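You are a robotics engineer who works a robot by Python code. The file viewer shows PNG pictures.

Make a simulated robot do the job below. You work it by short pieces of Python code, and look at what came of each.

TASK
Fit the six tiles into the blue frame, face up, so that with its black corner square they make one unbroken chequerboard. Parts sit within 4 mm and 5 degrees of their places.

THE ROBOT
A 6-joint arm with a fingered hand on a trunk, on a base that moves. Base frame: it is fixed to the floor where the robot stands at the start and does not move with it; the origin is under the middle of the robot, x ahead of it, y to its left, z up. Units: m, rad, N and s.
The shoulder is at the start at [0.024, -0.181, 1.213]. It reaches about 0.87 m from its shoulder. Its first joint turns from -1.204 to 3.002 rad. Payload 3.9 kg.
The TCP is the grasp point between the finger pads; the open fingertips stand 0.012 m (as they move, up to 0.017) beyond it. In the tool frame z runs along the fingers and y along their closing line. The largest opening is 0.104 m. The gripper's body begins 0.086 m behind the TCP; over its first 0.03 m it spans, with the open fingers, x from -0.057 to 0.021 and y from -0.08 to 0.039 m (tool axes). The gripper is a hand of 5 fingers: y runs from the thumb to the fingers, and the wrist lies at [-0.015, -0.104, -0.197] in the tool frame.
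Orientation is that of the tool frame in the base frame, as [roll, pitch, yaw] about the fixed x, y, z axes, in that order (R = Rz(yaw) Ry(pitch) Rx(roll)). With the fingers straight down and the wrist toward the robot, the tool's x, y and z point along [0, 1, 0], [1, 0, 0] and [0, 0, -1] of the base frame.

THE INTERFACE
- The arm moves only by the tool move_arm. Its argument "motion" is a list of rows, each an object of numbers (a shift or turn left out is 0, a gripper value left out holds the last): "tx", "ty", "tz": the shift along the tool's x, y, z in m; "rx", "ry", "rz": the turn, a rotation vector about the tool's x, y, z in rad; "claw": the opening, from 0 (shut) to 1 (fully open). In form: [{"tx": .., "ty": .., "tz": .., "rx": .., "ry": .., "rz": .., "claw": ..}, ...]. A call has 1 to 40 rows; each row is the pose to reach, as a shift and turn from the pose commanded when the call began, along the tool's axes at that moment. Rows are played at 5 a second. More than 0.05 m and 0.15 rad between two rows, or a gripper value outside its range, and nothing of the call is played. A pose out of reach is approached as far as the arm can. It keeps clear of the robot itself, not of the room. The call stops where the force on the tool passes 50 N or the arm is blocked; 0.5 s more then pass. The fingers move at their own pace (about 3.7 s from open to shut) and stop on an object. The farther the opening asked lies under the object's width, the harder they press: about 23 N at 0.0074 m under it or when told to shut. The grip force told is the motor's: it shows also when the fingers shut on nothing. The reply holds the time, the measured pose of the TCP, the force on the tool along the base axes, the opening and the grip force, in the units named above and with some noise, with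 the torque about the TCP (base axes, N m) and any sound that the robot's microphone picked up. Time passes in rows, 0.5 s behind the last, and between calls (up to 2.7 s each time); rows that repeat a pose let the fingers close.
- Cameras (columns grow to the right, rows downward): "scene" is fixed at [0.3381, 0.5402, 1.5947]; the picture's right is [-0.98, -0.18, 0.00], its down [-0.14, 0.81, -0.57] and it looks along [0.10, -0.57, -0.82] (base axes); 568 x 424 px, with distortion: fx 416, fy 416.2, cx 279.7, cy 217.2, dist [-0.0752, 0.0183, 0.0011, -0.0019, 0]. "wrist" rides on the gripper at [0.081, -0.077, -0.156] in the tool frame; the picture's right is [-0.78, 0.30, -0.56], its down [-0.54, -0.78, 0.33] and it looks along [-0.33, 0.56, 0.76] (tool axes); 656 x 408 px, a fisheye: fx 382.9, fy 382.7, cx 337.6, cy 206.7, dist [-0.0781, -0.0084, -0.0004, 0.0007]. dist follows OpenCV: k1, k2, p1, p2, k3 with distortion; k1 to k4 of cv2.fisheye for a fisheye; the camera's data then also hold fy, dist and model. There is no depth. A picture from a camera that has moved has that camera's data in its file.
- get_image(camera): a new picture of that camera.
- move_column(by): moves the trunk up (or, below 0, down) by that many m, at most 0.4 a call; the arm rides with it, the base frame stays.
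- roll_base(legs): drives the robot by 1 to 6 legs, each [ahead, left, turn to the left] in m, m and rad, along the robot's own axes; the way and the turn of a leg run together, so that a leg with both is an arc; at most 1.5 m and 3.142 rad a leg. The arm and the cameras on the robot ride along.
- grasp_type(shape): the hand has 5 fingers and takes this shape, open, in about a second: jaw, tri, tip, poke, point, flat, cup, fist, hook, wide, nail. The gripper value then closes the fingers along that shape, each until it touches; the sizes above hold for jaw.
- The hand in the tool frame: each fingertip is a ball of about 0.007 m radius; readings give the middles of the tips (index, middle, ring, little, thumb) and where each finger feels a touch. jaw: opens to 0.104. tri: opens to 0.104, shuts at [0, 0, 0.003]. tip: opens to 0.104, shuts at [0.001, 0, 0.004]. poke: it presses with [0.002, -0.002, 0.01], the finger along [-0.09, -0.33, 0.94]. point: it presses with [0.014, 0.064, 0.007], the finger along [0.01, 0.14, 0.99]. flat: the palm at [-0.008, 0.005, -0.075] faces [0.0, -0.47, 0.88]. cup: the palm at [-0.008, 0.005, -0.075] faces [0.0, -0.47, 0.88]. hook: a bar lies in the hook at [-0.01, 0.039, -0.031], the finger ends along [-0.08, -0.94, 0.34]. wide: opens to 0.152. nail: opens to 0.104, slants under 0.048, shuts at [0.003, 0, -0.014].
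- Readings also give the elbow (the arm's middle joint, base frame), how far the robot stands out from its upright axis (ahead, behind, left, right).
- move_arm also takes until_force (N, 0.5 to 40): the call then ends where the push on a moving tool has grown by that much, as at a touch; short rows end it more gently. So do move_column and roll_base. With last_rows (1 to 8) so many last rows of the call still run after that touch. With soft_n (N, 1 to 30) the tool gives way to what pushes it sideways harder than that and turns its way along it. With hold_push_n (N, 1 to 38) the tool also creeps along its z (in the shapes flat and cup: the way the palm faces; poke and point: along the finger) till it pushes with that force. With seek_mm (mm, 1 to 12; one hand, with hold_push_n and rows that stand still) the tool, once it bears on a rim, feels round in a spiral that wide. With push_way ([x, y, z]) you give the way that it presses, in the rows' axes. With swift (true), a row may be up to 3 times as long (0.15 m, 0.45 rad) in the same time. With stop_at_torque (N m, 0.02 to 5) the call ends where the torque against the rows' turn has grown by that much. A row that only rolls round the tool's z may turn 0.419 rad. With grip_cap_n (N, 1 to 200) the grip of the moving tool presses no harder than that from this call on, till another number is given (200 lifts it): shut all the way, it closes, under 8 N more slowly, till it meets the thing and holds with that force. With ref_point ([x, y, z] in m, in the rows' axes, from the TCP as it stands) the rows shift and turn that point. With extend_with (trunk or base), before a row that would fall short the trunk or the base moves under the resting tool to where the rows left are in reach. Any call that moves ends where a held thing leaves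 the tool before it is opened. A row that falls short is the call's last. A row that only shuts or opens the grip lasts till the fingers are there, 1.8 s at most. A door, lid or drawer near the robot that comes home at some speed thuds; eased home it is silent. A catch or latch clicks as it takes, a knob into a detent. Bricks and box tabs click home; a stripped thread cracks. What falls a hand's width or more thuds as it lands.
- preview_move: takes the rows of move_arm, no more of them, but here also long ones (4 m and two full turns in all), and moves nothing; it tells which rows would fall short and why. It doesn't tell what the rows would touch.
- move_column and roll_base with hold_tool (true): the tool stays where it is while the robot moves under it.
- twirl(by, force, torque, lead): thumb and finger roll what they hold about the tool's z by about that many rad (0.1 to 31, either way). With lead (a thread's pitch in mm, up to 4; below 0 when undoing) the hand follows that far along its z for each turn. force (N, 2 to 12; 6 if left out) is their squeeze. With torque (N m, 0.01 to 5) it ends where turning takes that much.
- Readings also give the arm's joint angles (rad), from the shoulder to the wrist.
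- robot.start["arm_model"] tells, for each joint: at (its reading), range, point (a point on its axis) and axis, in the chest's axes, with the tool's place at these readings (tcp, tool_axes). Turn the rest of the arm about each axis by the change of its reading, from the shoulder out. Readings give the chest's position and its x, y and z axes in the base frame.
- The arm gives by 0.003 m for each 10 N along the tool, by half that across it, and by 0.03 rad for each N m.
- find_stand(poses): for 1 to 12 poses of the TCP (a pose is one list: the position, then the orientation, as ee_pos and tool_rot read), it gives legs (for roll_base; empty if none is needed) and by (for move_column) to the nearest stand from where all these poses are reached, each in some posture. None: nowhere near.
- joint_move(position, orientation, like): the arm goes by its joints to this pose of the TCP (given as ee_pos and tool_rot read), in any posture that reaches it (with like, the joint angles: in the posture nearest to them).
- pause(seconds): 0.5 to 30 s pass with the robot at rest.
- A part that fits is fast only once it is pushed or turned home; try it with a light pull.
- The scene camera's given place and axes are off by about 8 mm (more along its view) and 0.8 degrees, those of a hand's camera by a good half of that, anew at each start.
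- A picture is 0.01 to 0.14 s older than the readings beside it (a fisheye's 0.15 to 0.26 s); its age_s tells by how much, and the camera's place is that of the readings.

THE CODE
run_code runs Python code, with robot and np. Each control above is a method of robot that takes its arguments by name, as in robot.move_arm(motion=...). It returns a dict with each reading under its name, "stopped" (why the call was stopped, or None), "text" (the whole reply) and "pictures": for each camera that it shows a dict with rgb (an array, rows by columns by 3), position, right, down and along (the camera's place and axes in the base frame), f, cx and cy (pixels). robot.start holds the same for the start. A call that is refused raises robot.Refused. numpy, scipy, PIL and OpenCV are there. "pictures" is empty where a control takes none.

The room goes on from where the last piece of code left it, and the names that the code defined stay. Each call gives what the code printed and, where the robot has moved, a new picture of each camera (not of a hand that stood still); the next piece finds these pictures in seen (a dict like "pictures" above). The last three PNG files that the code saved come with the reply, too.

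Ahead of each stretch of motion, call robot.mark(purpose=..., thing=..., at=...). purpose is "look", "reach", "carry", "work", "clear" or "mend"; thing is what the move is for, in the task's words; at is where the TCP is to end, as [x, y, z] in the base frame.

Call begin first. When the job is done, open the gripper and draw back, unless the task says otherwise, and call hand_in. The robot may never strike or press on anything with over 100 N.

Request:
begin()

```text
The code runs in /workdir/runs/start0.
time: 0.0
ee_pos: [0.4462, -0.3975, 0.938]
tool_rot: [3.141, -0.001, 1.571]
contact_force: [0.6, -0.5, 0.1]
torque: [0.01, 0.02, 0.03]
finger_gap: 0.1039
grasp_force: 0.0
shape: jaw
fingertips: [[0.0059, 0.0581, 0.0033], [-0.0109, 0.0596, 0.0042], [-0.0274, 0.0588, -0.0006], [-0.0431, 0.0566, -0.0189], [-0.0005, -0.059, 0.0023]]
joint angles: [-0.086, 1.264, 0.0, 2.166, 0.866, -1.087, 0.646]
elbow: [0.0397, -0.4963, 1.1076]
trunk travel left (down, up): [-0.318, 0.139]
robot x, y, heading: [-0.0022, 0.0011, 0.001]
stands out: [0.522, 0.284, 0.284, 0.578]
chest position: [-0.0151, -0.0046, 1.2138]
chest axes: [[0.9986, 0.0002, -0.0526], [0.0, 1.0, 0.0038], [0.0526, -0.0038, 0.9986]]
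at 0 s; pictures: scene, wrist
```

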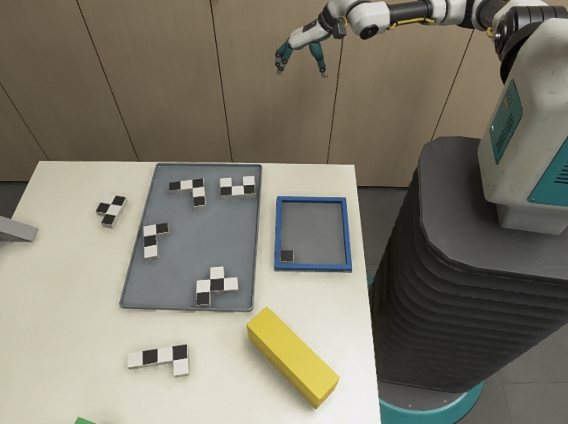

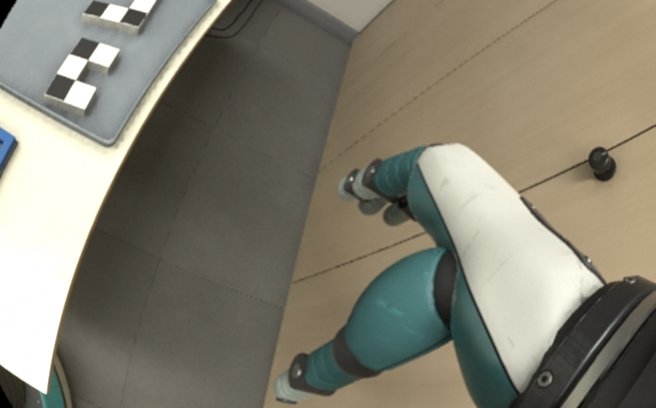

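```python
import cv2, json
from PIL import Image
print(robot.start.keys())
print(robot.start['arm_model'])
for k,p in robot.start['pictures'].items():
    print(k,{a:b for a,b in p.items() if a!='rgb'})
ims=[robot.get_image(camera='scene') for i in range(12)]
print(ims[0].keys())
print(ims[0]['text'])
S0=np.mean([i['pictures']['scene']['rgb'].astype(float) for i in ims],0)
def crop(im,x0,y0,x1,y1,s,name):
    c=np.clip(im[y0:y1,x0:x1],0,255).astype(np.uint8)
    c=cv2.resize(c,None,fx=s,fy=s,interpolation=cv2.INTER_CUBIC)
    Image.fromarray(c).save(name)
crop(S0,80,150,380,400,4,'a.png')
crop(S0,260,185,370,285,10,'b.png')
```

```text
dict_keys(['stopped', 'text', 'time', 'ee_pos', 'tool_rot', 'contact_force', 'torque', 'finger_gap', 'grasp_force', 'shape', 'fingertips', 'joint angles', 'elbow', 'trunk travel left (down, up)', 'robot x, y, heading', 'stands out', 'chest position', 'chest axes', 'pictures', 'arm_model'])
{'at': [-0.08604, 1.26379, 0.0, 2.1656, 0.86533, -1.08821, 0.64647], 'range': [[-1.15192, 2.96706], [-0.40143, 2.56563], [0.0, 0.0], [0.03491, 2.51327], [-2.86234, 2.86234], [-2.00713, 2.00713], [-3.00197, 3.00197]], 'point': [[0.0394, -0.107, 0.0015], [0.0394, -0.1767, 0.0017], [0.0368, -0.2714, -0.0278], [0.0605, -0.4925, -0.0993], [0.158, -0.4643, -0.0988], [0.3596, -0.4033, -0.0548], [0.3949, -0.4036, -0.0969]], 'axis': [[-0.0002, -1.0, 0.0038], [-0.9963, 0.0005, 0.0855], [0.0, 0.0, 0.0], [0.0814, -0.2986, 0.9509], [0.8398, 0.5343, 0.0959], [0.4614, -0.7957, 0.3924], [0.6431, -0.0048, -0.7658]], 'slides': [False, False, False, False, False, False, False], 'tcp': [0.4743, -0.3895, -0.2463], 'tool_axes': [[-0.0001, 1.0, -0.0064], [0.9986, 0.0005, 0.0527], [0.0527, -0.0064, -0.9986]]}
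scene {'position': array([0.3381, 0.5402, 1.5947]), 'right': array([-0.9845, -0.1752,  0.    ]), 'down': array([-0.1434,  0.8056, -0.5749]), 'along': array([ 0.1007, -0.566 , -0.8183]), 'f': 416.0, 'cx': 279.7, 'cy': 217.2, 'fy': 416.2, 'dist': array([-0.0752,  0.0183,  0.0011, -0.0019,  0.    ]), 'model': 'radial', 'age_s': 0.061}
wrist {'position': array([ 0.3671, -0.3173,  1.0946]), 'right': array([ 0.2972, -0.7762,  0.5561]), 'down': array([-0.7765, -0.5355, -0.3322]), 'along': array([ 0.5556, -0.3331, -0.7619]), 'f': 382.9, 'cx': 337.6, 'cy': 206.7, 'fy': 382.7, 'dist': array([-0.0781, -0.0084, -0.0004,  0.0007]), 'model': 'fisheye', 'age_s': 0.182}
dict_keys(['stopped', 'text', 'taken', 'pictures'])
taken
at 0 s; pictures: a.png, b.png
```

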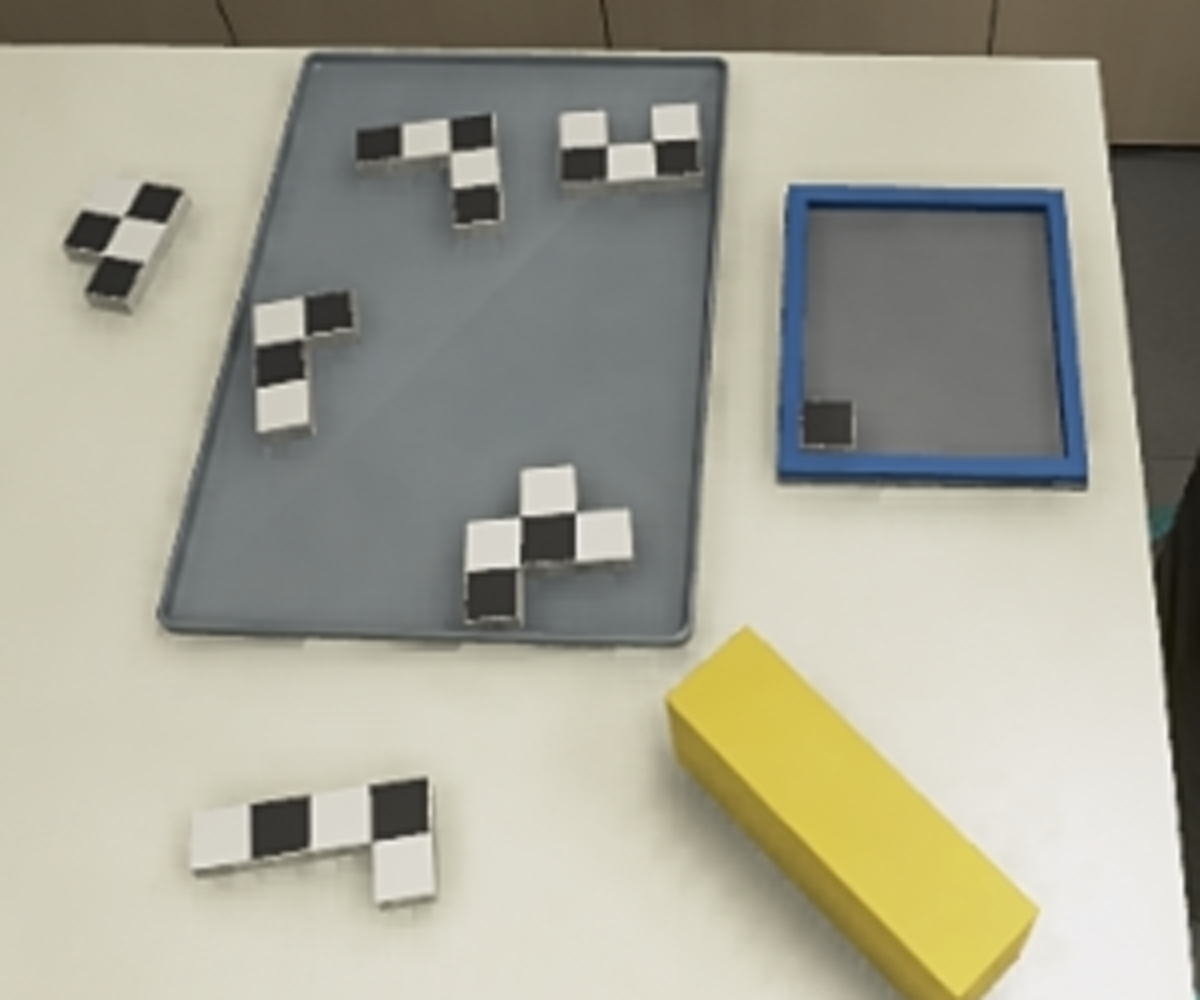

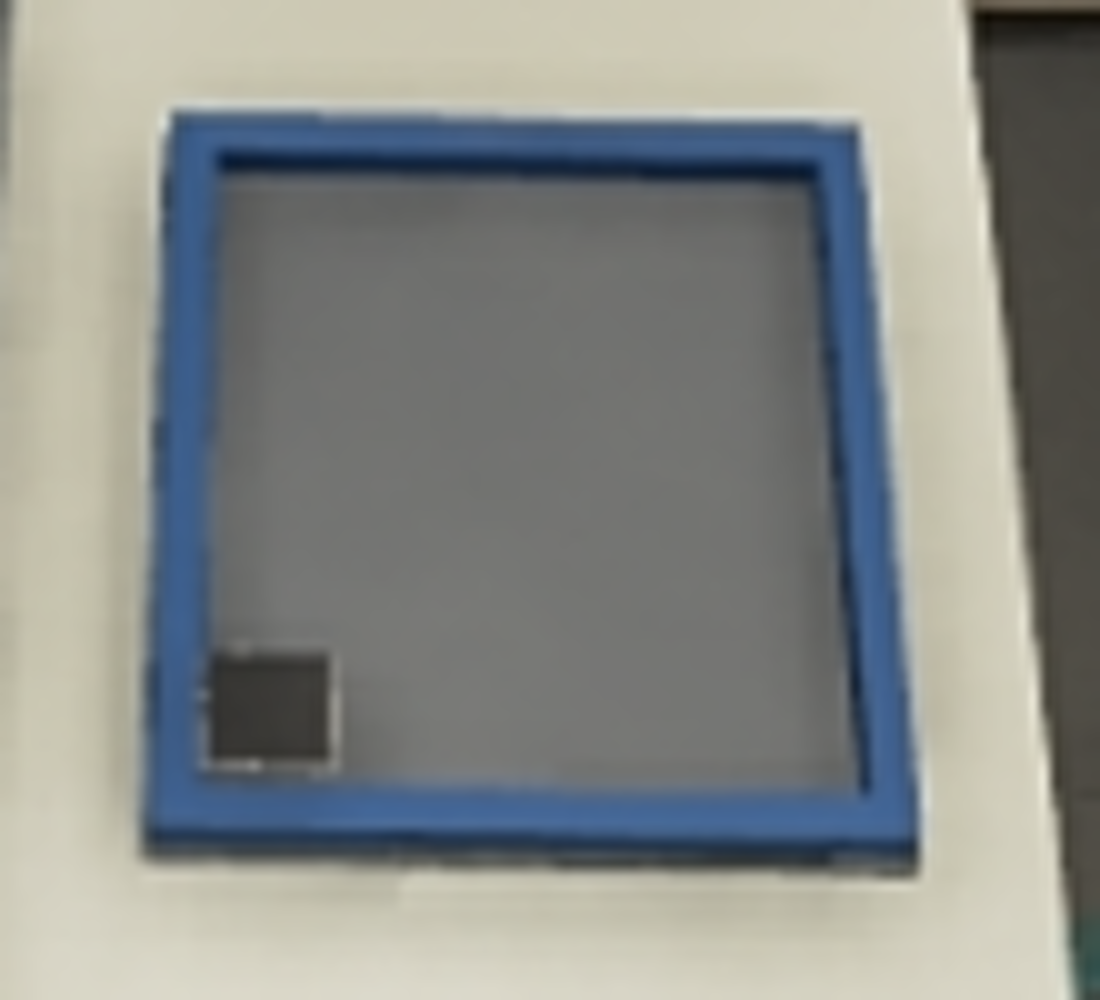

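```python
def grab(cam,n=8):
    ims=[robot.get_image(camera=cam)['pictures'][cam] for i in range(n)]
    p=dict(ims[-1]); p['rgb']=np.mean([i['rgb'].astype(float) for i in ims],0)
    for k in ['position','right','down','along']:
        p[k]=np.mean([i[k] for i in ims],0)
    return p
W0=grab('wrist'); SC=dict(robot.start['pictures']['scene']); SC['rgb']=S0
crop(W0['rgb'],0,0,240,200,5,'a.png')
crop(S0,160,165,270,215,10,'b.png')
print({a:b for a,b in W0.items() if a!='rgb'})
```

```text
{'position': array([ 0.3671, -0.3173,  1.0946]), 'right': array([ 0.2972, -0.7762,  0.5561]), 'down': array([-0.7765, -0.5355, -0.3322]), 'along': array([ 0.5556, -0.3331, -0.7619]), 'f': 382.9, 'cx': 337.6, 'cy': 206.7, 'fy': 382.7, 'dist': array([-0.0781, -0.0084, -0.0004,  0.0007]), 'model': 'fisheye', 'age_s': 0.182}
at 0 s; pictures: a.png, b.png
```

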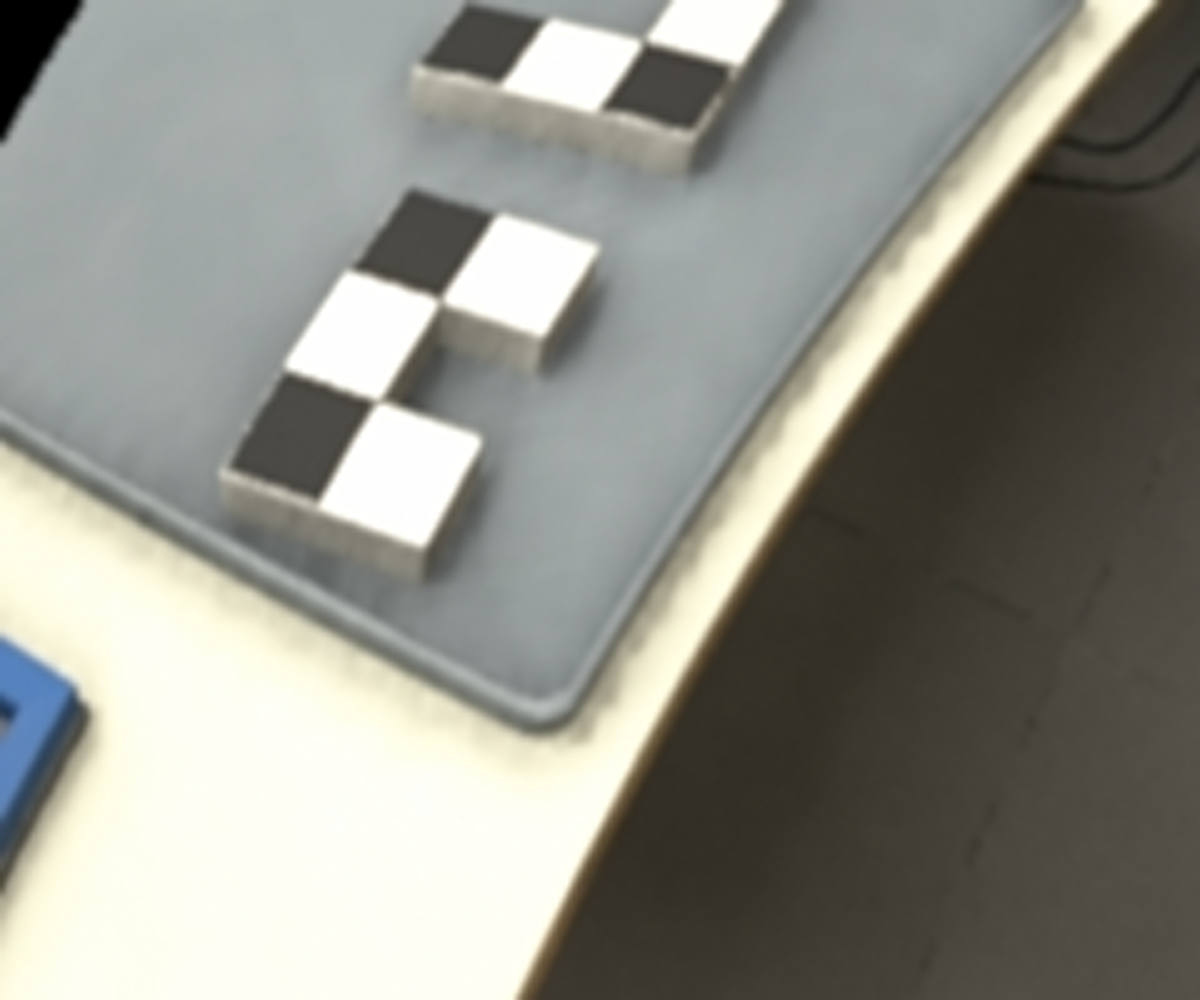

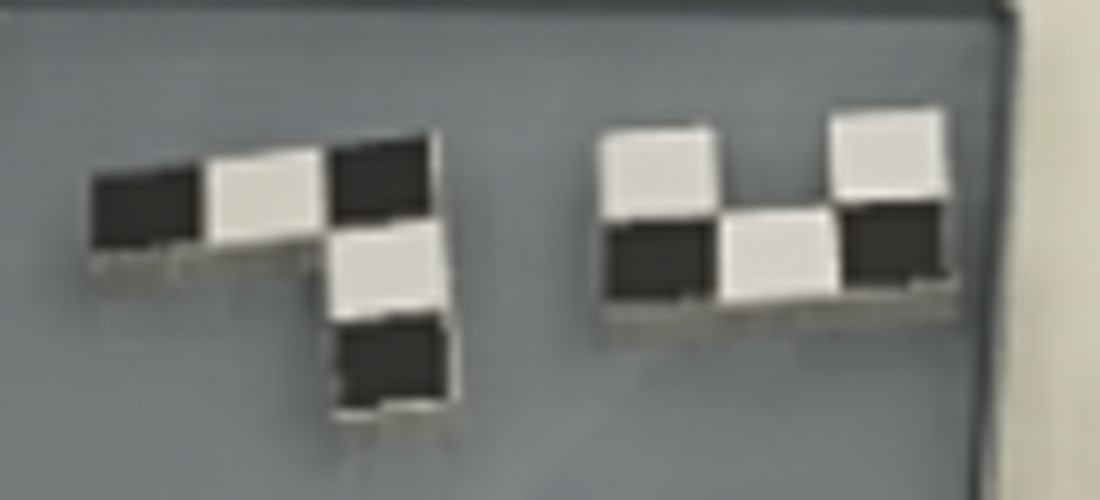

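```python
from scipy.spatial.transform import Rotation as Rot
from scipy.optimize import least_squares
def camR(p):
    M=np.array([p['right'],p['down'],p['along']]).T
    u,s,vt=np.linalg.svd(M); return u@vt
def Kmat(p): return np.array([[p['f'],0,p['cx']],[0,p['fy'],p['cy']],[0,0,1.]])
def rays(p,uv):
    uv=np.array(uv,float).reshape(-1,1,2)
    if p['model']=='fisheye': n=cv2.fisheye.undistortPoints(uv,Kmat(p),np.array(p['dist'],float))
    else: n=cv2.undistortPoints(uv,Kmat(p),np.array(p['dist'],float))
    n=n.reshape(-1,2); d=np.c_[n,np.ones(len(n))]@camR(p).T
    return d/np.linalg.norm(d,axis=1)[:,None]
def proj(p,X):
    X=np.array(X,float).reshape(-1,3); c=(X-p['position'])@camR(p)
    if p['model']=='fisheye':
        r=np.hypot(c[:,0],c[:,1]); th=np.arctan2(r,c[:,2]); k=p['dist']
        td=th*(1+k[0]*th**2+k[1]*th**4+k[2]*th**6+k[3]*th**8); s=td/np.maximum(r,1e-12)
        x=c[:,0]*s;y=c[:,1]*s
    else:
        a=c[:,0]/c[:,2];b=c[:,1]/c[:,2];r2=a*a+b*b;k1,k2,p1,p2,k3=p['dist']
        g=1+k1*r2+k2*r2**2+k3*r2**3
        x=a*g+2*p1*a*b+p2*(r2+2*a*a);y=b*g+p1*(r2+2*b*b)+2*p2*a*b
    return np.c_[p['f']*x+p['cx'],p['fy']*y+p['cy']]
def onz(p,uv,z):
    d=rays(p,uv); t=(z-p['position'][2])/d[:,2]; return p['position']+d*t[:,None]
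def tri(obs):
    A=np.zeros((3,3));b=np.zeros(3)
    for p,uv in obs:
        d=rays(p,uv)[0];M=np.eye(3)-np.outer(d,d);A+=M;b+=M@p['position']
    X=np.linalg.solve(A,b)
    return X,[np.round(proj(p,X)[0]-np.array(uv),1) for p,uv in obs]
def un(pt,x0,y0,s): return ((pt[0]+.5)/s-.5+x0,(pt[1]+.5)/s-.5+y0)
pairs=[((718,213),(443,300)),((836,204),(377,402)),((602,305),(412,186)),((600,131),(601,245)),((944,108),(422,546)),((952,285),(222,469)),((326,230),(645,40)),((438,130),(693,131)),((332,415),(467,0)),((455,403),(414,68))]
P=[]
for s,w in pairs:
    X,e=tri([(SC,un(s,160,165,10)),(W0,un(w,0,0,5))]);P.append(X);print(X.round(4),e)
P=np.array(P)
print(np.linalg.norm(P[2]-P[5])/3,np.linalg.norm(P[2]-P[3])/2,np.linalg.norm(P[3]-P[4])/3,np.linalg.norm(P[7]-P[9])/3)
print(tri([(SC,un((172,114),260,185,10)),(W0,un((76,690),0,0,5))]))
def ortho(p,z,x0,x1,y0,y1,res=0.0005):
    # up = +x, left=+y
    xs=np.arange(x1,x0,-res);ys=np.arange(y1,y0,-res)
    XX,YY=np.meshgrid(xs,ys,indexing='ij')
    uv=proj(p,np.c_[XX.ravel(),YY.ravel(),np.full(XX.size,z)]).astype(np.float32)
    im=cv2.remap(np.asarray(p['rgb'],np.float32),uv[:,0].reshape(XX.shape),uv[:,1].reshape(XX.shape),cv2.INTER_CUBIC)
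    return np.ascontiguousarray(np.clip(im,0,255).astype(np.uint8))
z0=P[:,2].mean()
im=ortho(SC,z0,0.2,0.9,-0.3,0.5,0.0007)
for x in np.arange(0.2,0.9,0.1): cv2.line(im,(0,int((0.9-x)/.0007)),(20,int((0.9-x)/.0007)),(255,0,0)); cv2.putText(im,'%.1f'%x,(22,int((0.9-x)/.0007)),0,.5,(255,0,0))
for y in np.arange(-0.3,0.5,0.1): cv2.line(im,(int((0.5-y)/.0007),0),(int((0.5-y)/.0007),20),(255,0,0)); cv2.putText(im,'%.1f'%y,(int((0.5-y)/.0007),35),0,.5,(255,0,0))
Image.fromarray(im).save('a.png')
```

```text
[ 0.5848 -0.1181  0.7546] [array([-0.5, -0.4]), array([-1.,  1.])]
[ 0.5546 -0.1262  0.7544] [array([-0.4, -0.2]), array([-0.7,  0.7])]
[ 0.6059 -0.0824  0.7552] [array([-0.3, -0.2]), array([-0.6,  0.5])]
[ 0.622  -0.1394  0.7554] [array([-0.4, -0.3]), array([-0.9,  0.8])]
[ 0.5339 -0.1634  0.7545] [array([-0.4, -0.2]), array([-0.7,  0.8])]
[ 0.519  -0.1052  0.754 ] [array([-0.3, -0.2]), array([-0.5,  0.6])]
[ 0.6838 -0.0942  0.7557] [array([-0.5, -0.4]), array([-1. ,  0.8])]
[ 0.6644 -0.1314  0.7572] [array([-0.6, -0.5]), array([-1.3,  1.1])]
[ 0.6644 -0.0369  0.7548] [array([-0.4, -0.3]), array([-0.7,  0.6])]
[ 0.6355 -0.0465  0.7544] [array([-0.5, -0.4]), array([-1. ,  0.9])]
0.029944617120549393 0.029575304675777635 0.03045070928438245 0.029894426046714495
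(array([ 0.46179433, -0.11000878,  0.74819335]), [array([-0.1, -0. ]), array([-0.2,  0.2])])
at 0 s; pictures: a.png
```

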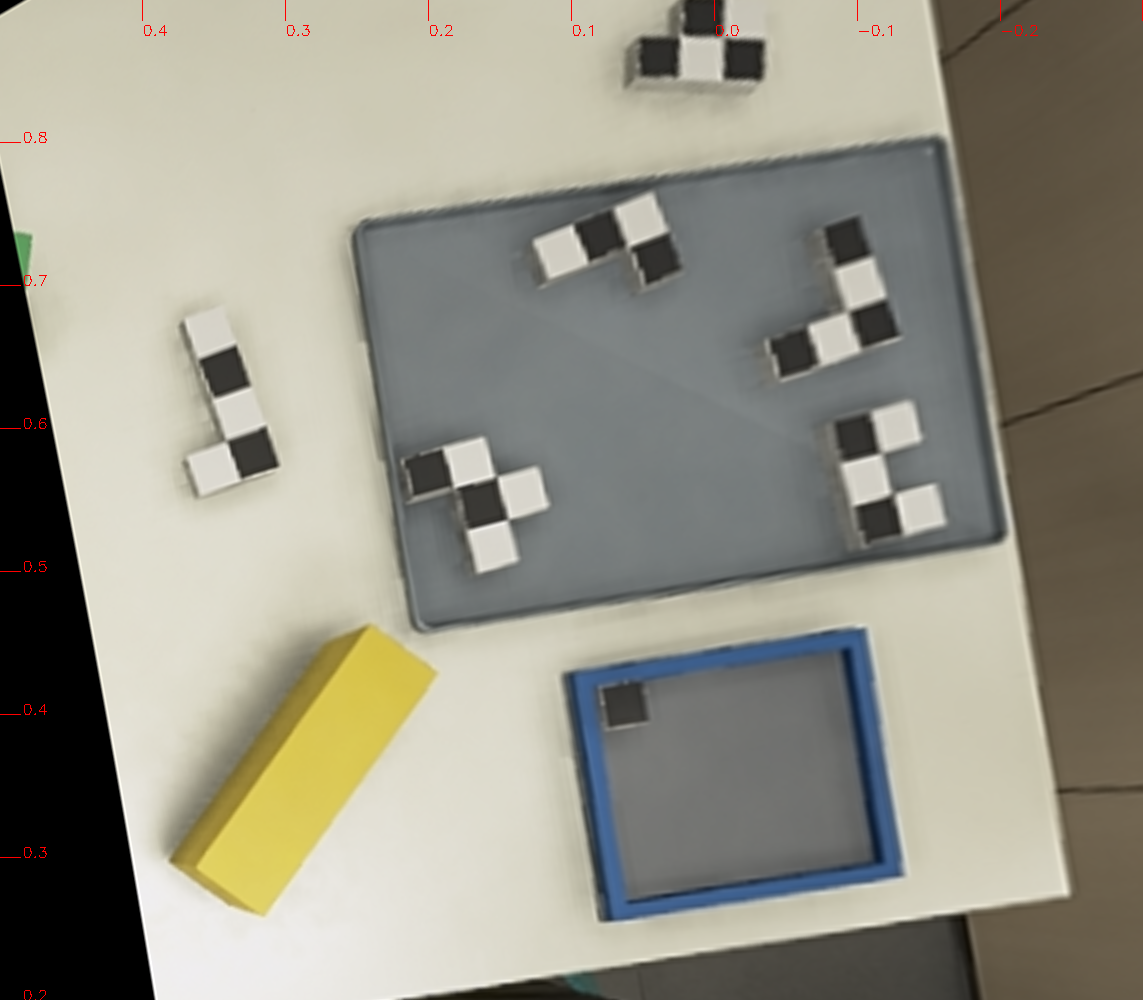

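```python
T={'V':{(0,2):1,(1,2):0,(2,2):1,(2,1):0,(2,0):1},
'U':{(0,0):1,(0,1):0,(1,0):0,(2,0):1,(2,1):0},
'L4':{(0,0):0,(0,1):1,(0,2):0,(1,2):1},
'F':{(0,0):1,(0,1):0,(1,1):1,(1,2):0,(2,1):0},
'L5':{(0,1):0,(1,1):1,(2,1):0,(3,1):1,(3,0):0},
'P':{(1,0):1,(1,1):0,(1,2):1,(0,1):1,(0,2):0}}
def rotc(rc,k):
    r,c=rc
    for i in range(k%4): r,c=-c,r   # CCW seen from above
    return r,c
pl={}
for n,t in T.items():
    pl[n]=[]
    for k in range(4):
        for dr in range(-5,10):
            for dc in range(-5,10):
                cells={(rotc(a,k)[0]+dr,rotc(a,k)[1]+dc):v for a,v in t.items()}
                if all(0<=r<5 and 0<=c<6 and (r,c)!=(0,0) and v==(1-(r+c)%2) for (r,c),v in cells.items()):
                    pl[n].append((k,dr,dc,frozenset(cells)))
sols=[]
def rec(names,used,cur):
    if not names: sols.append(dict(cur));return
    for p in pl[names[0]]:
        if not p[3]&used: rec(names[1:],used|p[3],cur+[(names[0],p)])
rec(list(T),frozenset(),[])
for s in sols:
    g=[['# ']*6 for i in range(5)]
    for n,p in s.items():
        for r,c in p[3]: g[r][c]=n.ljust(2)
    print('\n'.join(' '.join(r) for r in g),{n:p[:3] for n,p in s.items()});print()
# thickness
for top,bot in [((422,546),(422,580)),((539,338),(538,374)),((693,131),(688,173)),((414,68),(414,108)),((222,469),(226,505))]:
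    X=onz(W0,[un(top,0,0,5)],z0)[0]
    r=least_squares(lambda h:proj(W0,X-[0,0,h[0]])[0]-un(bot,0,0,5),[0.01]);print(r.x,r.fun)
```

```text
#  F  U  U  U  L4
F  F  U  V  U  L4
P  F  F  V  L4 L4
P  P  L5 V  V  V 
P  P  L5 L5 L5 L5 {'V': (3, 1, 5), 'U': (3, 0, 4), 'L4': (3, 0, 5), 'F': (2, 2, 2), 'L5': (3, 3, 5), 'P': (3, 2, 1)}

[0.01311831] [-0.14377696 -0.00233059]
[0.01302184] [-0.86509622 -0.12572229]
[0.01513708] [-1.25567878 -0.34355419]
[0.01472311] [-1.13984809 -0.15752596]
[0.01371181] [-0.15167868  0.01458475]
at 0 s; pictures: none, as the robot has not moved
```

```python
CS=0.030
def R2(a): return np.array([[np.cos(a),-np.sin(a)],[np.sin(a),np.cos(a)]])
def loc(rc): return -CS*np.array(rc,float)   # (row,col)->local xy
def px2xy(u,v): return np.array([0.9-v*.0007,0.5-u*.0007])
init={'V':{(0,2):(843,240),(2,2):(874,322),(2,0):(792,352)},'U':{(0,0):(855,436),(2,0):(879,520),(2,1):(921,508),(0,1):(897,425)},
'L4':{(0,0):(558,255),(0,2):(641,219),(1,2):(657,260)},'F':{(0,0):(425,473),(1,2):(524,491),(2,1):(493,546),(1,1):(481,503)},
'L5':{(0,1):(208,332),(3,1):(253,452),(3,0):(211,468)},'P':{(1,0):(658,57),(1,2):(744,60)}}
def fit2(A,B):
    A=np.array(A);B=np.array(B);a=A-A.mean(0);b=B-B.mean(0)
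    th=np.arctan2((a[:,0]*b[:,1]-a[:,1]*b[:,0]).sum(),(a*b).sum())
    return np.r_[B.mean(0)-R2(th)@A.mean(0),th]
pose0={n:fit2([loc(k) for k in d],[px2xy(*v) for v in d.values()]) for n,d in init.items()}
fr=onz(SC,[un(p,260,185,10) for p in [(172,114),(860,126),(918,838),(143,826),(218,153),(820,164),(872,793),(196,783)]],0.748)
print(fr.round(4))
for i,j in [(0,1),(1,2),(2,3),(3,0),(4,5),(5,6),(6,7),(7,4)]:
    d=fr[j]-fr[i];print(np.linalg.norm(d).round(4),np.degrees(np.arctan2(d[1],d[0])).round(1))
FR=fit2([loc((-.5,5.5)),loc((4.5,5.5)),loc((4.5,-.5)),loc((-.5,-.5))],fr[4:,:2]);print(FR)
for n,p in pose0.items(): print(n,p[:2].round(4),np.degrees(p[2]).round(1))
def Rtool(psi): return Rot.from_euler('xyz',[np.pi,0,np.pi/2+psi]).as_matrix()
def rpy(R): return Rot.from_matrix(R).as_euler('xyz')
def cen(n,p): return p[:2]+R2(p[2])@np.mean([loc(k) for k in T[n]],0)
import time
t=time.time()
r=robot.find_stand(poses=[list(np.r_[cen('P',pose0['P']),0.755,rpy(Rtool(0))])]);print(r,time.time()-t)
r=robot.find_stand(poses=[list(np.r_[cen('P',pose0['P']),0.755,rpy(Rtool(1.55))])]);print(r,time.time()-t)
```

```text
[[ 0.4615 -0.1101  0.748 ]
 [ 0.2859 -0.1376  0.748 ]
 [ 0.255   0.067   0.748 ]
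 [ 0.431   0.0948  0.748 ]
 [ 0.4477 -0.0997  0.748 ]
 [ 0.2951 -0.1234  0.748 ]
 [ 0.2665  0.0571  0.748 ]
 [ 0.421   0.0816  0.748 ]]
0.1777 -171.1
0.2069 98.6
0.1782 9.0
0.2071 -81.5
0.1544 -171.2
0.1827 99.0
0.1564 9.0
0.1833 -81.6
[0.40537503 0.06218449 0.15338758]
V [ 0.7102 -0.034 ] 20.5
U [ 0.5942 -0.099 ] 15.9
L4 [0.7221 0.1076] 23.4
F [0.5682 0.2007] 16.2
L5 [0.6573 0.3826] 20.1
P [0.8901 0.0382] -2.0
{'stopped': None, 'text': 'legs: [[0.075, 0.075, 0.0], [0.0, 0.0, 0.524]]\nby: -0.2', 'legs': [[0.075, 0.075, 0.0], [0.0, 0.0, 0.524]], 'by': -0.2, 'pictures': {}} 0.5897223949432373
{'stopped': None, 'text': 'legs: [[0.225, -0.3, 0.0], [0.0, 0.0, 1.047]]\nby: -0.2', 'legs': [[0.225, -0.3, 0.0], [0.0, 0.0, 1.047]], 'by': -0.2, 'pictures': {}} 0.9981000423431396
at 0 s; pictures: scene, wrist
```

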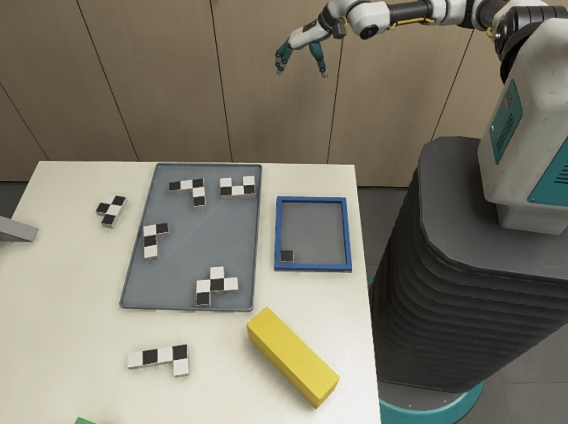

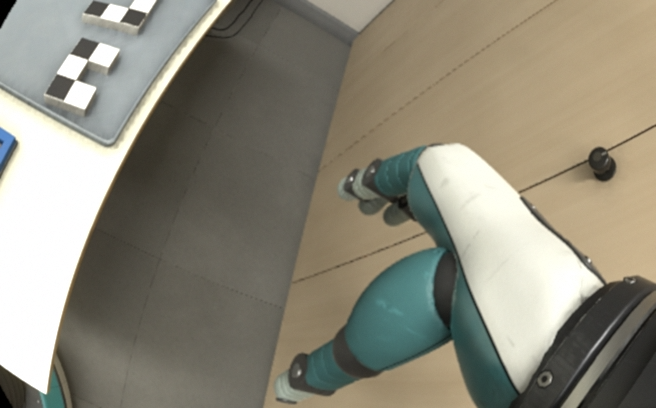

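```python
g=(np.clip(S0/255,0,1)**0.55*255)
crop(g,330,0,568,424,3,'a.png')
g=(np.clip(W0['rgb']/255,0,1)**0.6*255)
crop(g,0,0,656,408,2,'b.png')
print(onz(SC,[(360,186),(405,186),(0,181),(25,181)],0))
print(onz(SC,[(354.5,165),(380,423),(39,161),(0,250)],0.738))
AM=robot.start['arm_model']
JI=[0,1,3,4,5,6]
AX=np.array(AM['axis'])[JI];AX/=np.linalg.norm(AX,axis=1)[:,None];PT=np.array(AM['point'])[JI];Q0=np.array(AM['at'])[JI];RG=np.array(AM['range'])[JI]
TC=np.array(AM['tcp']);TA=np.array(AM['tool_axes']).T
def rod(a,t):
    K=np.array([[0,-a[2],a[1]],[a[2],0,-a[0]],[-a[1],a[0],0]]);return np.eye(3)+np.sin(t)*K+(1-np.cos(t))*K@K
def fk(q):
    R=np.eye(3);t=np.zeros(3);ax=[];pt=[]
    for i in range(6):
        ax.append(R@AX[i]);pt.append(R@PT[i]+t)
        Ri=rod(AX[i],q[i]-Q0[i]);t=t+R@(PT[i]-Ri@PT[i]);R=R@Ri
    return R@TC+t,R@TA,np.array(ax),np.array(pt)
st=robot.start
CP=np.array(st['chest position']);CA=np.array(st['chest axes']).T
p,R,ax,pt=fk(Q0);print(CP+CA@p,(CA@R).round(3),(CP+pt@CA.T).round(3))
print(robot.preview_move(motion=[{'tx':0.4,'ty':0.42,'tz':0.18}])['text'])
import os;print(os.cpu_count())
```

```text
[[ 1.74702435e-01 -8.19272131e-01  0.00000000e+00]
 [-4.82959766e-02 -8.60028842e-01  0.00000000e+00]
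 [ 1.99236839e+00 -5.36351168e-01  0.00000000e+00]
 [ 1.85867072e+00 -5.58654988e-01 -2.22044605e-16]]
[[ 0.27015364 -0.26297944  0.738     ]
 [ 0.17197101  0.38383207  0.738     ]
 [ 1.15374915 -0.12565526  0.738     ]
 [ 1.10123668  0.16386733  0.738     ]]
[ 0.4455806  -0.3930692   0.94141654] [[-0.     1.     0.   ]
 [ 1.     0.    -0.003]
 [-0.003  0.    -1.   ]] [[ 0.024 -0.112  1.213]
 [ 0.024 -0.181  1.213]
 [ 0.04  -0.497  1.11 ]
 [ 0.137 -0.468  1.105]
 [ 0.341 -0.408  1.139]
 [ 0.374 -0.408  1.095]]
would fall short: row 1 (row 1: the arm is stretched; short by 0.191 m and 0.0 rad; no clear posture reaches the last pose from here; it does with the base 0.071 m ahead and 0.071 to the left and the trunk moved by -0.3; with extend_with the robot looks for a place from which the rows are in reach)
fingertips at the last pose, as now bent (base frame): [[0.924, 0.011, 0.757], [0.925, -0.006, 0.756], [0.925, -0.023, 0.76], [0.923, -0.038, 0.779], [0.807, 0.005, 0.758]]
2
at 0 s; pictures: scene, wrist, a.png, b.png
```

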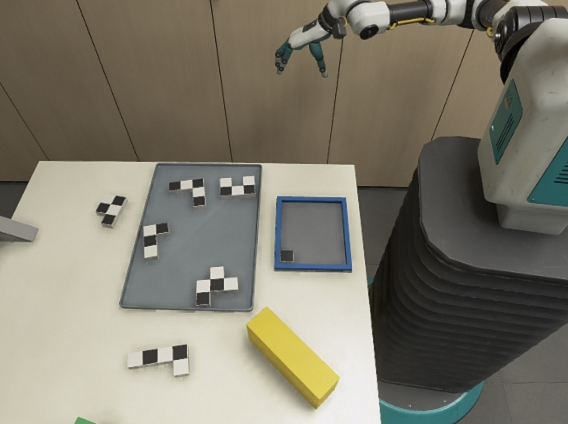

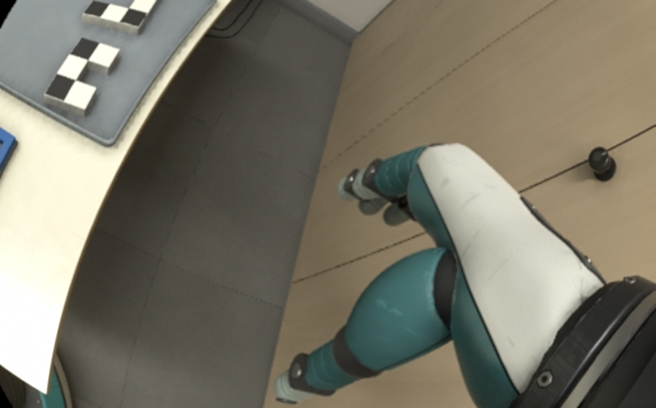

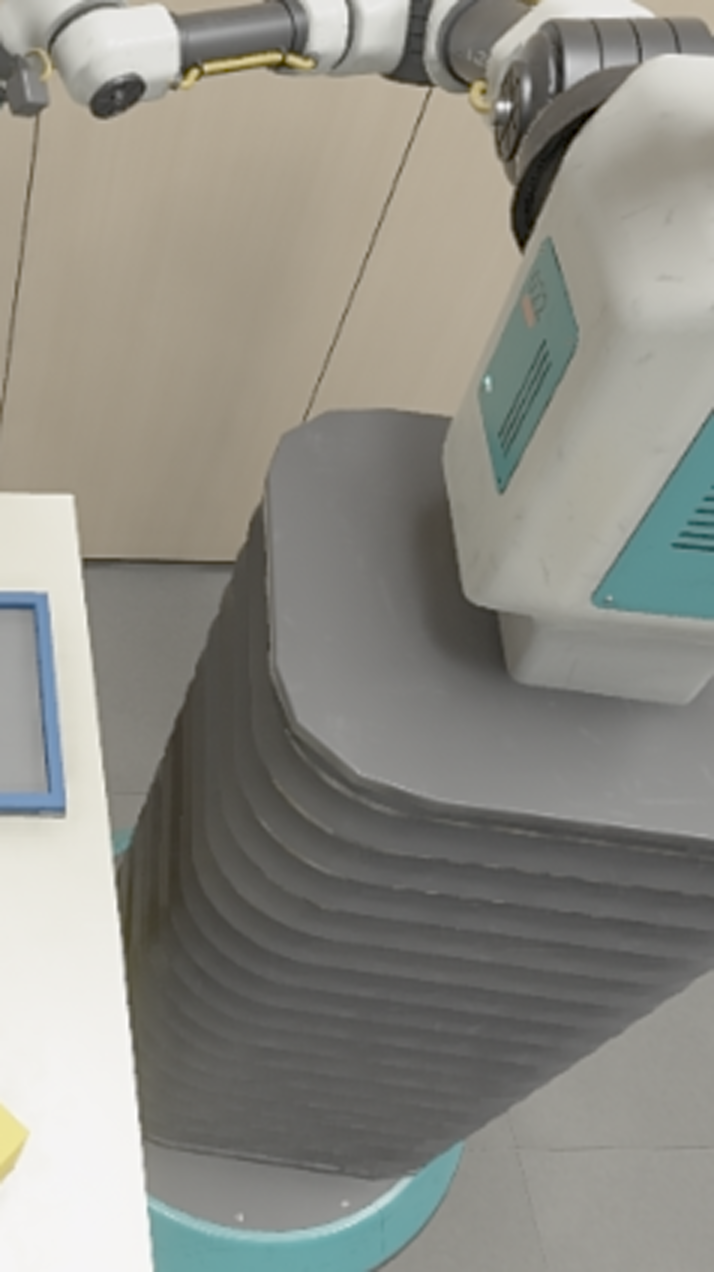

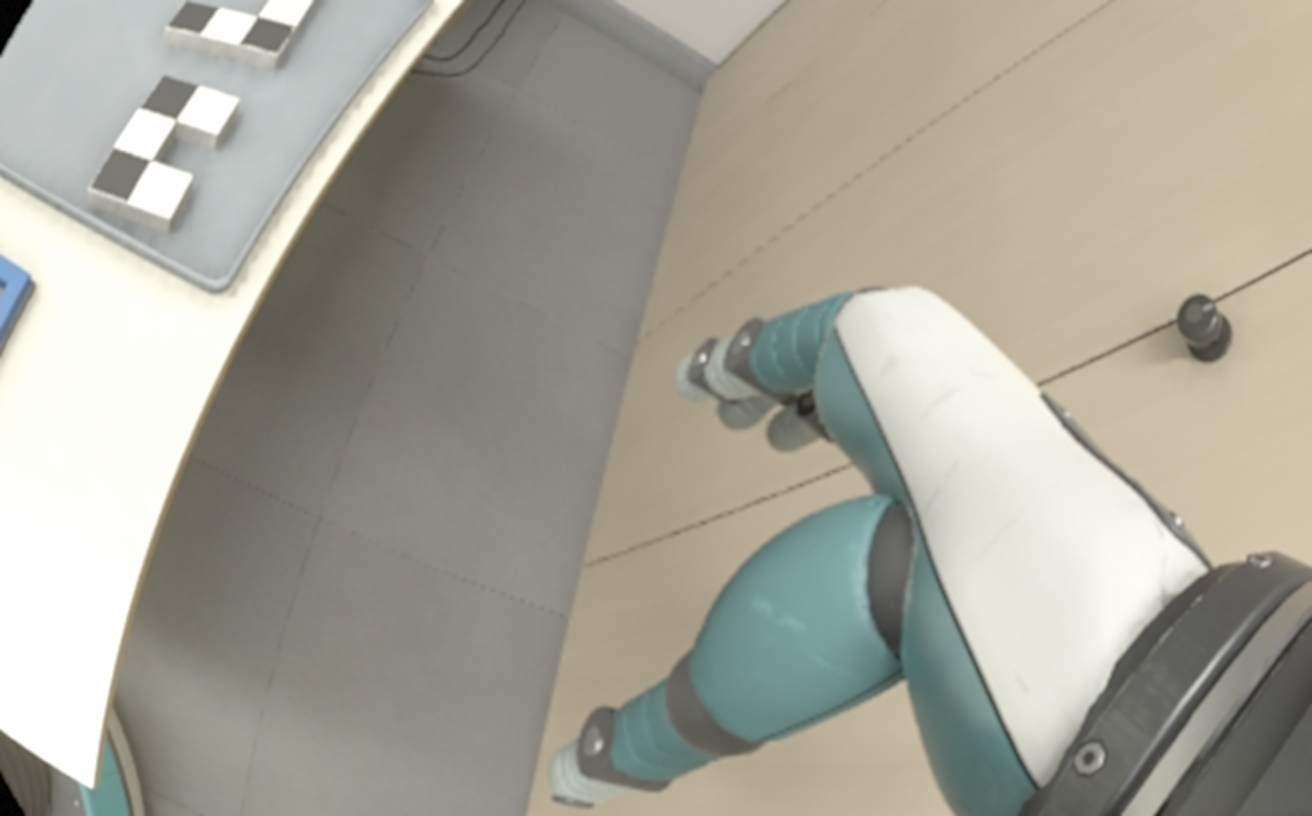

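```python
pts=[un(p,330,0,3) for p in [(380,410),(445,418),(460,803),(710,833),(270,490),(275,660),(325,413),(283,440),(297,722),(360,773)]]
for z in [0.85,0.88,0.9,0.92,0.95]:
    print(z,onz(SC,pts,z)[:,:2].round(3).tolist())
print(onz(SC,[un(p,330,0,3) for p in [(510,680),(690,703)]],0.9))
# leg in wrist picture
for z in [0,0.2,0.4,0.6]: print(z,onz(W0,[(10,378),(28,407),(25,395)],z).round(3).tolist())
crop(g,0,330,120,408,8,'a.png')
def ik(p,R,q0,ch):
    cp,ca=ch;pc=ca.T@(p-cp);Rc=ca.T@R;q=q0.copy()
    for it in range(60):
        x,Rx,ax,pt=fk(q);E=Rc@Rx.T
        e=np.r_[pc-x,0.3*cv2.Rodrigues(E)[0].ravel()]
        if np.linalg.norm(e)<2e-4: break
        J=np.r_[np.cross(ax,x-pt).T,0.3*ax.T]
        dq=J.T@np.linalg.solve(J@J.T+1e-4*np.eye(6),e);m=np.abs(dq).max()
        q=np.clip(q+dq*min(1,0.3/m),RG[:,0]+.03,RG[:,1]-.03)
    return q,np.linalg.norm(e)
def chest(bx,by,h,dz):
    Rz=rod([0,0,1],h);return np.array([bx,by,dz])+Rz@CP,Rz@CA
def hrange(xy,ch,z=0.755):
    p=np.r_[xy,z];sh=ch[0]+ch[1]@PT[1];a0=np.round(np.degrees(np.arctan2(*(p-sh)[1::-1]))/10)*10+10
    q,e=ik(p,Rtool(np.radians(a0)),Q0,ch)
    if e>1e-3: return None
    out=[]
    for s in (-1,1):
        qq=q;a=a0
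        while abs(a-a0)<200:
            q2,e=ik(p,Rtool(np.radians(a+s*5)),qq,ch)
            if e>1e-3: break
            qq=q2;a+=s*5
        out.append((a,qq.round(2).tolist()))
    return out
for dz in [0,-0.1,-0.2,-0.3]:
    ch=chest(0,0,0,dz);print('dz',dz)
    for n in T: print(n,hrange(cen(n,pose0[n]),ch))
    print('frame',hrange([0.355,-0.02],ch))
```

```text
0.85 [[0.024, -0.307], [-0.032, -0.308], [-0.004, 0.075], [-0.178, 0.07], [0.122, -0.194], [0.122, -0.023], [0.072, -0.294], [0.109, -0.254], [0.107, 0.029], [0.064, 0.063]]
0.88 [[0.037, -0.273], [-0.017, -0.274], [0.01, 0.094], [-0.157, 0.089], [0.13, -0.164], [0.13, -0.0], [0.083, -0.26], [0.119, -0.222], [0.116, 0.049], [0.075, 0.082]]
0.9 [[0.045, -0.25], [-0.007, -0.251], [0.019, 0.107], [-0.143, 0.101], [0.136, -0.145], [0.136, 0.015], [0.09, -0.238], [0.125, -0.201], [0.122, 0.063], [0.082, 0.095]]
0.92 [[0.054, -0.228], [0.003, -0.229], [0.028, 0.119], [-0.129, 0.114], [0.142, -0.125], [0.142, 0.03], [0.097, -0.216], [0.131, -0.179], [0.129, 0.077], [0.09, 0.108]]
0.95 [[0.066, -0.193], [0.018, -0.194], [0.042, 0.138], [-0.109, 0.133], [0.151, -0.095], [0.151, 0.052], [0.108, -0.182], [0.14, -0.147], [0.138, 0.097], [0.101, 0.127]]
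[[-2.60786589e-02  2.59822888e-03  9.00000000e-01]
 [-1.50989854e-01 -3.18677940e-04  9.00000000e-01]]
0 [[0.035, -0.05, 0.0], [-0.011, -0.134, 0.0], [0.021, -0.115, 0.0]]
0.2 [[0.096, -0.099, 0.2], [0.058, -0.167, 0.2], [0.085, -0.152, 0.2]]
0.4 [[0.156, -0.148, 0.4], [0.127, -0.201, 0.4], [0.148, -0.189, 0.4]]
0.6 [[0.217, -0.197, 0.6], [0.196, -0.234, 0.6], [0.211, -0.226, 0.6]]
dz 0
V [(np.float64(-30.0), [1.01, -0.28, 0.22, -0.81, -0.84, 1.16]), (np.float64(35.0), [1.04, -0.13, 0.41, 0.32, -0.85, -0.67])]
U [(np.float64(-40.0), [0.46, -0.37, 1.18, -0.84, -1.18, 0.93]), (np.float64(105.0), [1.03, -0.03, 0.47, 0.61, -1.62, -1.83])]
L4 None
F None
L5 None
P None
frame None
dz -0.1
V [(np.float64(-55.0), [1.16, -0.35, 0.25, -0.81, -1.26, 1.47]), (np.float64(60.0), [1.22, -0.08, 0.42, 0.53, -1.24, -1.07])]
U [(np.float64(-10.0), [0.48, -0.36, 1.58, -0.47, -1.37, 0.16]), (np.float64(110.0), [0.98, -0.03, 0.91, 0.65, -1.98, -1.67])]
L4 None
F None
L5 None
P None
frame None
dz -0.2
V [(np.float64(-50.0), [1.13, -0.37, 0.66, -0.77, -1.49, 1.14]), (np.float64(70.0), [1.37, -0.07, 0.44, 0.57, -1.48, -1.13])]
U [(np.float64(0.0), [0.65, -0.35, 1.72, -0.35, -1.66, -0.05]), (np.float64(70.0), [0.83, -0.02, 1.53, 0.64, -1.97, -0.85])]
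L4 None
F None
L5 None
P None
frame None
dz -0.3
V [(np.float64(-35.0), [1.2, -0.37, 0.88, -0.65, -1.59, 0.75]), (np.float64(70.0), [1.5, -0.07, 0.5, 0.58, -1.64, -1.03])]
U [(np.float64(0.0), [0.87, -0.36, 1.73, -0.37, -1.89, -0.06]), (np.float64(20.0), [0.88, -0.24, 1.76, -0.03, -1.97, -0.24])]
L4 None
F None
L5 None
P None
frame None
at 0 s; pictures: a.png
```

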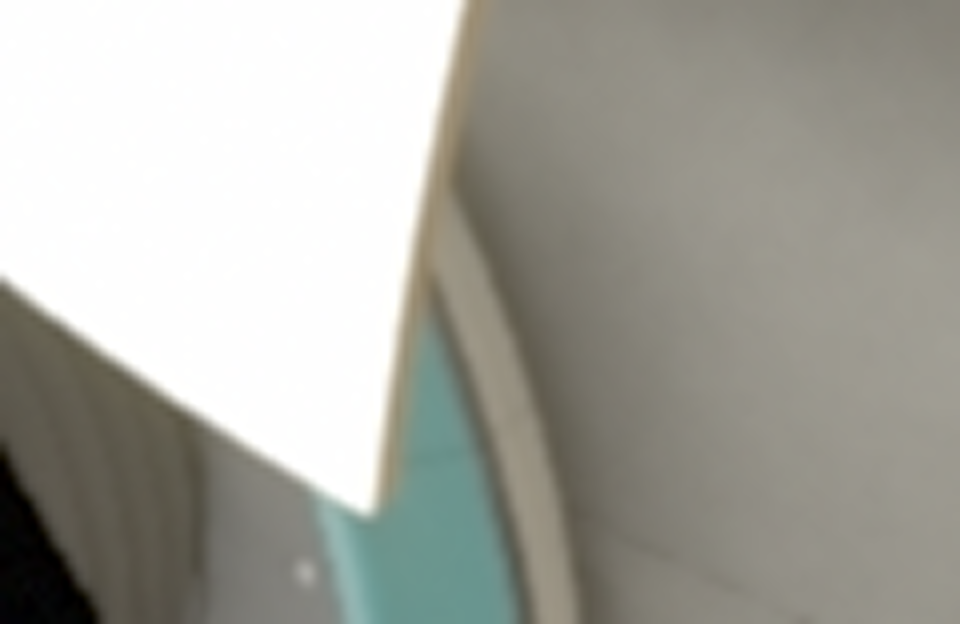

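```python
print(onz(SC,pts,0.98)[:,:2].round(3).tolist())
for z in [0.2,0.25,0.3]: print(z,onz(SC,[un(p,330,0,3) for p in [(150,1138),(375,1178),(415,1172)]],z)[:,:2].round(3).tolist())
def rodv(a,t):
    K=np.array([[0,-a[2],a[1]],[a[2],0,-a[0]],[-a[1],a[0],0]]);return np.eye(3)+np.sin(t)[:,None,None]*K+(1-np.cos(t))[:,None,None]*(K@K)
def fkv(q):
    N=len(q);R=np.tile(np.eye(3),(N,1,1));t=np.zeros((N,3));ax=[];pt=[]
    for i in range(6):
        ax.append(R@AX[i]);pt.append(R@PT[i]+t)
        Ri=rodv(AX[i],q[:,i]-Q0[i]);t=t+np.einsum('nij,nj->ni',R,PT[i]-Ri@PT[i]);R=R@Ri
    return R@TC+t,R@TA,np.stack(ax,1),np.stack(pt,1)
def ikv(pc,Rc,q,n=25,mg=0.04):
    q=q.copy()
    for it in range(n):
        x,Rx,ax,pt=fkv(q)
        e=np.c_[pc-x,0.3*Rot.from_matrix(Rc@Rx.transpose(0,2,1)).as_rotvec()]
        J=np.concatenate([np.cross(ax,x[:,None]-pt),0.3*ax],2).transpose(0,2,1)
        dq=np.einsum('nji,nj->ni',J,np.linalg.solve(J@J.transpose(0,2,1)+5e-5*np.eye(6),e[...,None])[...,0])
        m=np.abs(dq).max(1,keepdims=True)+1e-9
        q=np.clip(q+dq*np.minimum(1,0.3/m),RG[:,0]+mg,RG[:,1]-mg)
    return q,np.linalg.norm(e,axis=1),pt
def Rtv(psi): return Rot.from_euler('xyz',np.c_[np.full(len(psi),np.pi),np.zeros(len(psi)),np.pi/2+psi]).as_matrix()
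SH=CP+CA@PT[1]
ds=np.array([.2,.25,.3,.35,.4,.45,.5,.55,.6,.65,.7,.73,.76]);azs=np.radians([20,10,0,-10,-20,-35,-50,-65,-80,-95])
D,A=np.meshgrid(ds,azs,indexing='ij');D=D.ravel();A=A.ravel()
for dz in [0.1,0,-0.1,-0.2]:
    p=np.c_[SH[0]+D*np.cos(A),SH[1]+D*np.sin(A),np.full(len(D),0.76-dz)];pc=(p-CP)@CA
    q0,e0,_=ikv(pc,CA.T@Rtv(A+0.3),np.tile(Q0,(len(D),1)),50)
    lim=[]
    for s in (-1,1):
        q=q0;ok=e0<1e-3;l=np.full(len(D),20)
        for k in range(1,20):
            a=20+s*10*k
            q,e,pt=ikv(pc,CA.T@Rtv(A+np.radians(a)),q,10);ok=ok&(e<1e-3);l[ok]=a
        lim.append(l)
    print('dz',dz,'   az:',np.degrees(azs).round())
    for i,d in enumerate(ds):
        print('%.2f'%d,' '.join(('%4d:%-4d'%(lim[0][j],lim[1][j]) if e0[j]<1e-3 else '    .    ') for j in range(i*len(azs),(i+1)*len(azs))))
```

```text
[[0.079, -0.159], [0.032, -0.16], [0.056, 0.157], [-0.088, 0.152], [0.16, -0.066], [0.159, 0.075], [0.119, -0.148], [0.149, -0.115], [0.147, 0.118], [0.112, 0.146]]
0.2 [[0.076, 0.152], [-0.168, 0.156], [-0.212, 0.143]]
0.25 [[0.085, 0.166], [-0.15, 0.169], [-0.193, 0.157]]
0.3 [[0.095, 0.18], [-0.132, 0.183], [-0.173, 0.171]]
dz 0.1    az: [ 20.  10.   0. -10. -20. -35. -50. -65. -80. -95.]
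0.20     .         .         .         .     -120:150  -100:170   -90:200   -80:50    -80:20       .    
0.25   10:90      0:100   -20:110  -130:130      .     -100:170   -90:190   -80:50    -70:20       .    
0.30   20:100     0:100   -30:110  -120:130  -110:140  -100:160   -90:190   -90:50    -70:20       .    
0.35     .        0:110   -50:120  -130:130  -120:140      .      -90:190  -100:40       .         .    
0.40     .      -10:170  -160:140  -150:150  -130:150  -120:170  -110:190  -110:40       .         .    
0.45     .      -10:130  -140:130  -140:130  -140:130  -140:130  -140:140  -130:120  -110:20       .    
0.50   20:90    -30:90   -100:90   -100:90   -100:90   -100:100  -110:100  -110:100  -110:20       .    
0.55   20:60    -80:70    -80:70    -80:70    -80:70    -80:70    -80:70    -80:70    -80:20       .    
0.60   10:40    -50:40    -50:40    -50:40    -50:40    -50:40    -50:40    -50:40    -50:40       .    
0.65     .         .         .         .         .         .         .         .         .         .    
0.70     .         .         .         .         .         .         .         .         .         .    
0.73     .         .         .         .         .         .         .         .         .         .    
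0.76     .         .         .         .         .         .         .         .         .         .    
dz 0    az: [ 20.  10.   0. -10. -20. -35. -50. -65. -80. -95.]
0.20     .         .         .        0:130      .      -80:30    -60:20       .         .         .    
0.25     .         .         .         .      -90:140   -70:30       .         .         .         .    
0.30     .       20:80      0:100   -40:120      .      -70:30       .         .         .         .    
0.35     .       20:80    -10:90   -100:110   -90:130   -70:50       .         .         .         .    
0.40     .       10:80    -20:100  -100:110   -90:120   -70:140      .         .         .         .    
0.45     .       10:90    -50:100  -110:110  -100:120   -80:140      .         .         .         .    
0.50     .        0:130  -140:130  -150:130  -150:140  -100:140   -90:60       .         .         .    
0.55     .      -10:100  -110:100  -110:100  -110:100  -110:100  -110:100      .         .         .    
0.60     .      -20:70    -80:70    -80:70    -80:70    -80:70    -80:70    -80:70       .         .    
0.65     .      -50:40    -50:40    -50:40    -50:40    -50:40    -50:40    -50:40       .         .    
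0.70     .         .         .         .         .         .         .         .         .         .    
0.73     .         .         .         .         .         .         .         .         .         .    
0.76     .         .         .         .         .         .         .         .         .         .    
dz -0.1    az: [ 20.  10.   0. -10. -20. -35. -50. -65. -80. -95.]
0.20     .         .         .         .         .         .         .         .         .         .    
0.25     .         .         .         .         .         .         .         .         .         .    
0.30     .         .       20:50       .         .         .         .         .         .         .    
0.35     .         .        0:80    -40:110   -30:30       .         .         .         .         .    
0.40     .         .      -10:80    -80:100   -70:120      .         .         .         .         .    
0.45     .       20:60    -20:80    -80:90    -70:110      .         .         .         .         .    
0.50     .       10:70    -50:80    -90:90    -80:100   -60:50       .         .         .         .    
0.55     .       10:90   -110:100  -100:120   -90:120   -80:120      .         .         .         .    
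0.60     .        0:90   -100:90   -100:90   -100:90   -100:90       .         .         .         .    
0.65     .      -20:60    -70:60    -70:60    -70:60    -70:60    -30:20       .         .         .    
0.70     .      -40:30    -40:30    -40:30    -40:30    -40:30    -40:30       .         .         .    
0.73     .         .         .         .         .         .         .         .         .         .    
0.76     .         .         .         .         .         .         .         .         .         .    
dz -0.2    az: [ 20.  10.   0. -10. -20. -35. -50. -65. -80. -95.]
0.20     .         .         .         .         .         .         .         .         .         .    
0.25     .         .         .         .         .         .         .         .         .         .    
0.30     .         .         .         .         .         .         .         .         .         .    
0.35     .         .         .         .         .         .         .         .         .         .    
0.40     .         .         .       20:90     10:20       .         .         .         .         .    
0.45     .         .      -10:20    -60:80    -20:100      .         .         .         .         .    
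0.50     .       20:30    -30:50    -70:80    -40:90       .         .         .         .         .    
0.55     .       10:50    -80:70    -70:80    -60:90    -60:60       .         .         .         .    
0.60     .        0:100  -110:100  -110:100   -90:100   -80:100      .         .         .         .    
0.65     .      -10:70    -80:70    -80:70    -80:70    -80:70    -70:40       .         .         .    
0.70     .      -30:40    -50:40    -50:40    -50:40    -50:40    -40:20       .         .         .    
0.73     .      -30:20    -30:20    -30:20    -30:20    -30:20    -30:20       .         .         .    
0.76     .         .         .         .         .         .         .         .         .         .
at 0 s; pictures: none, as the robot has not moved
```

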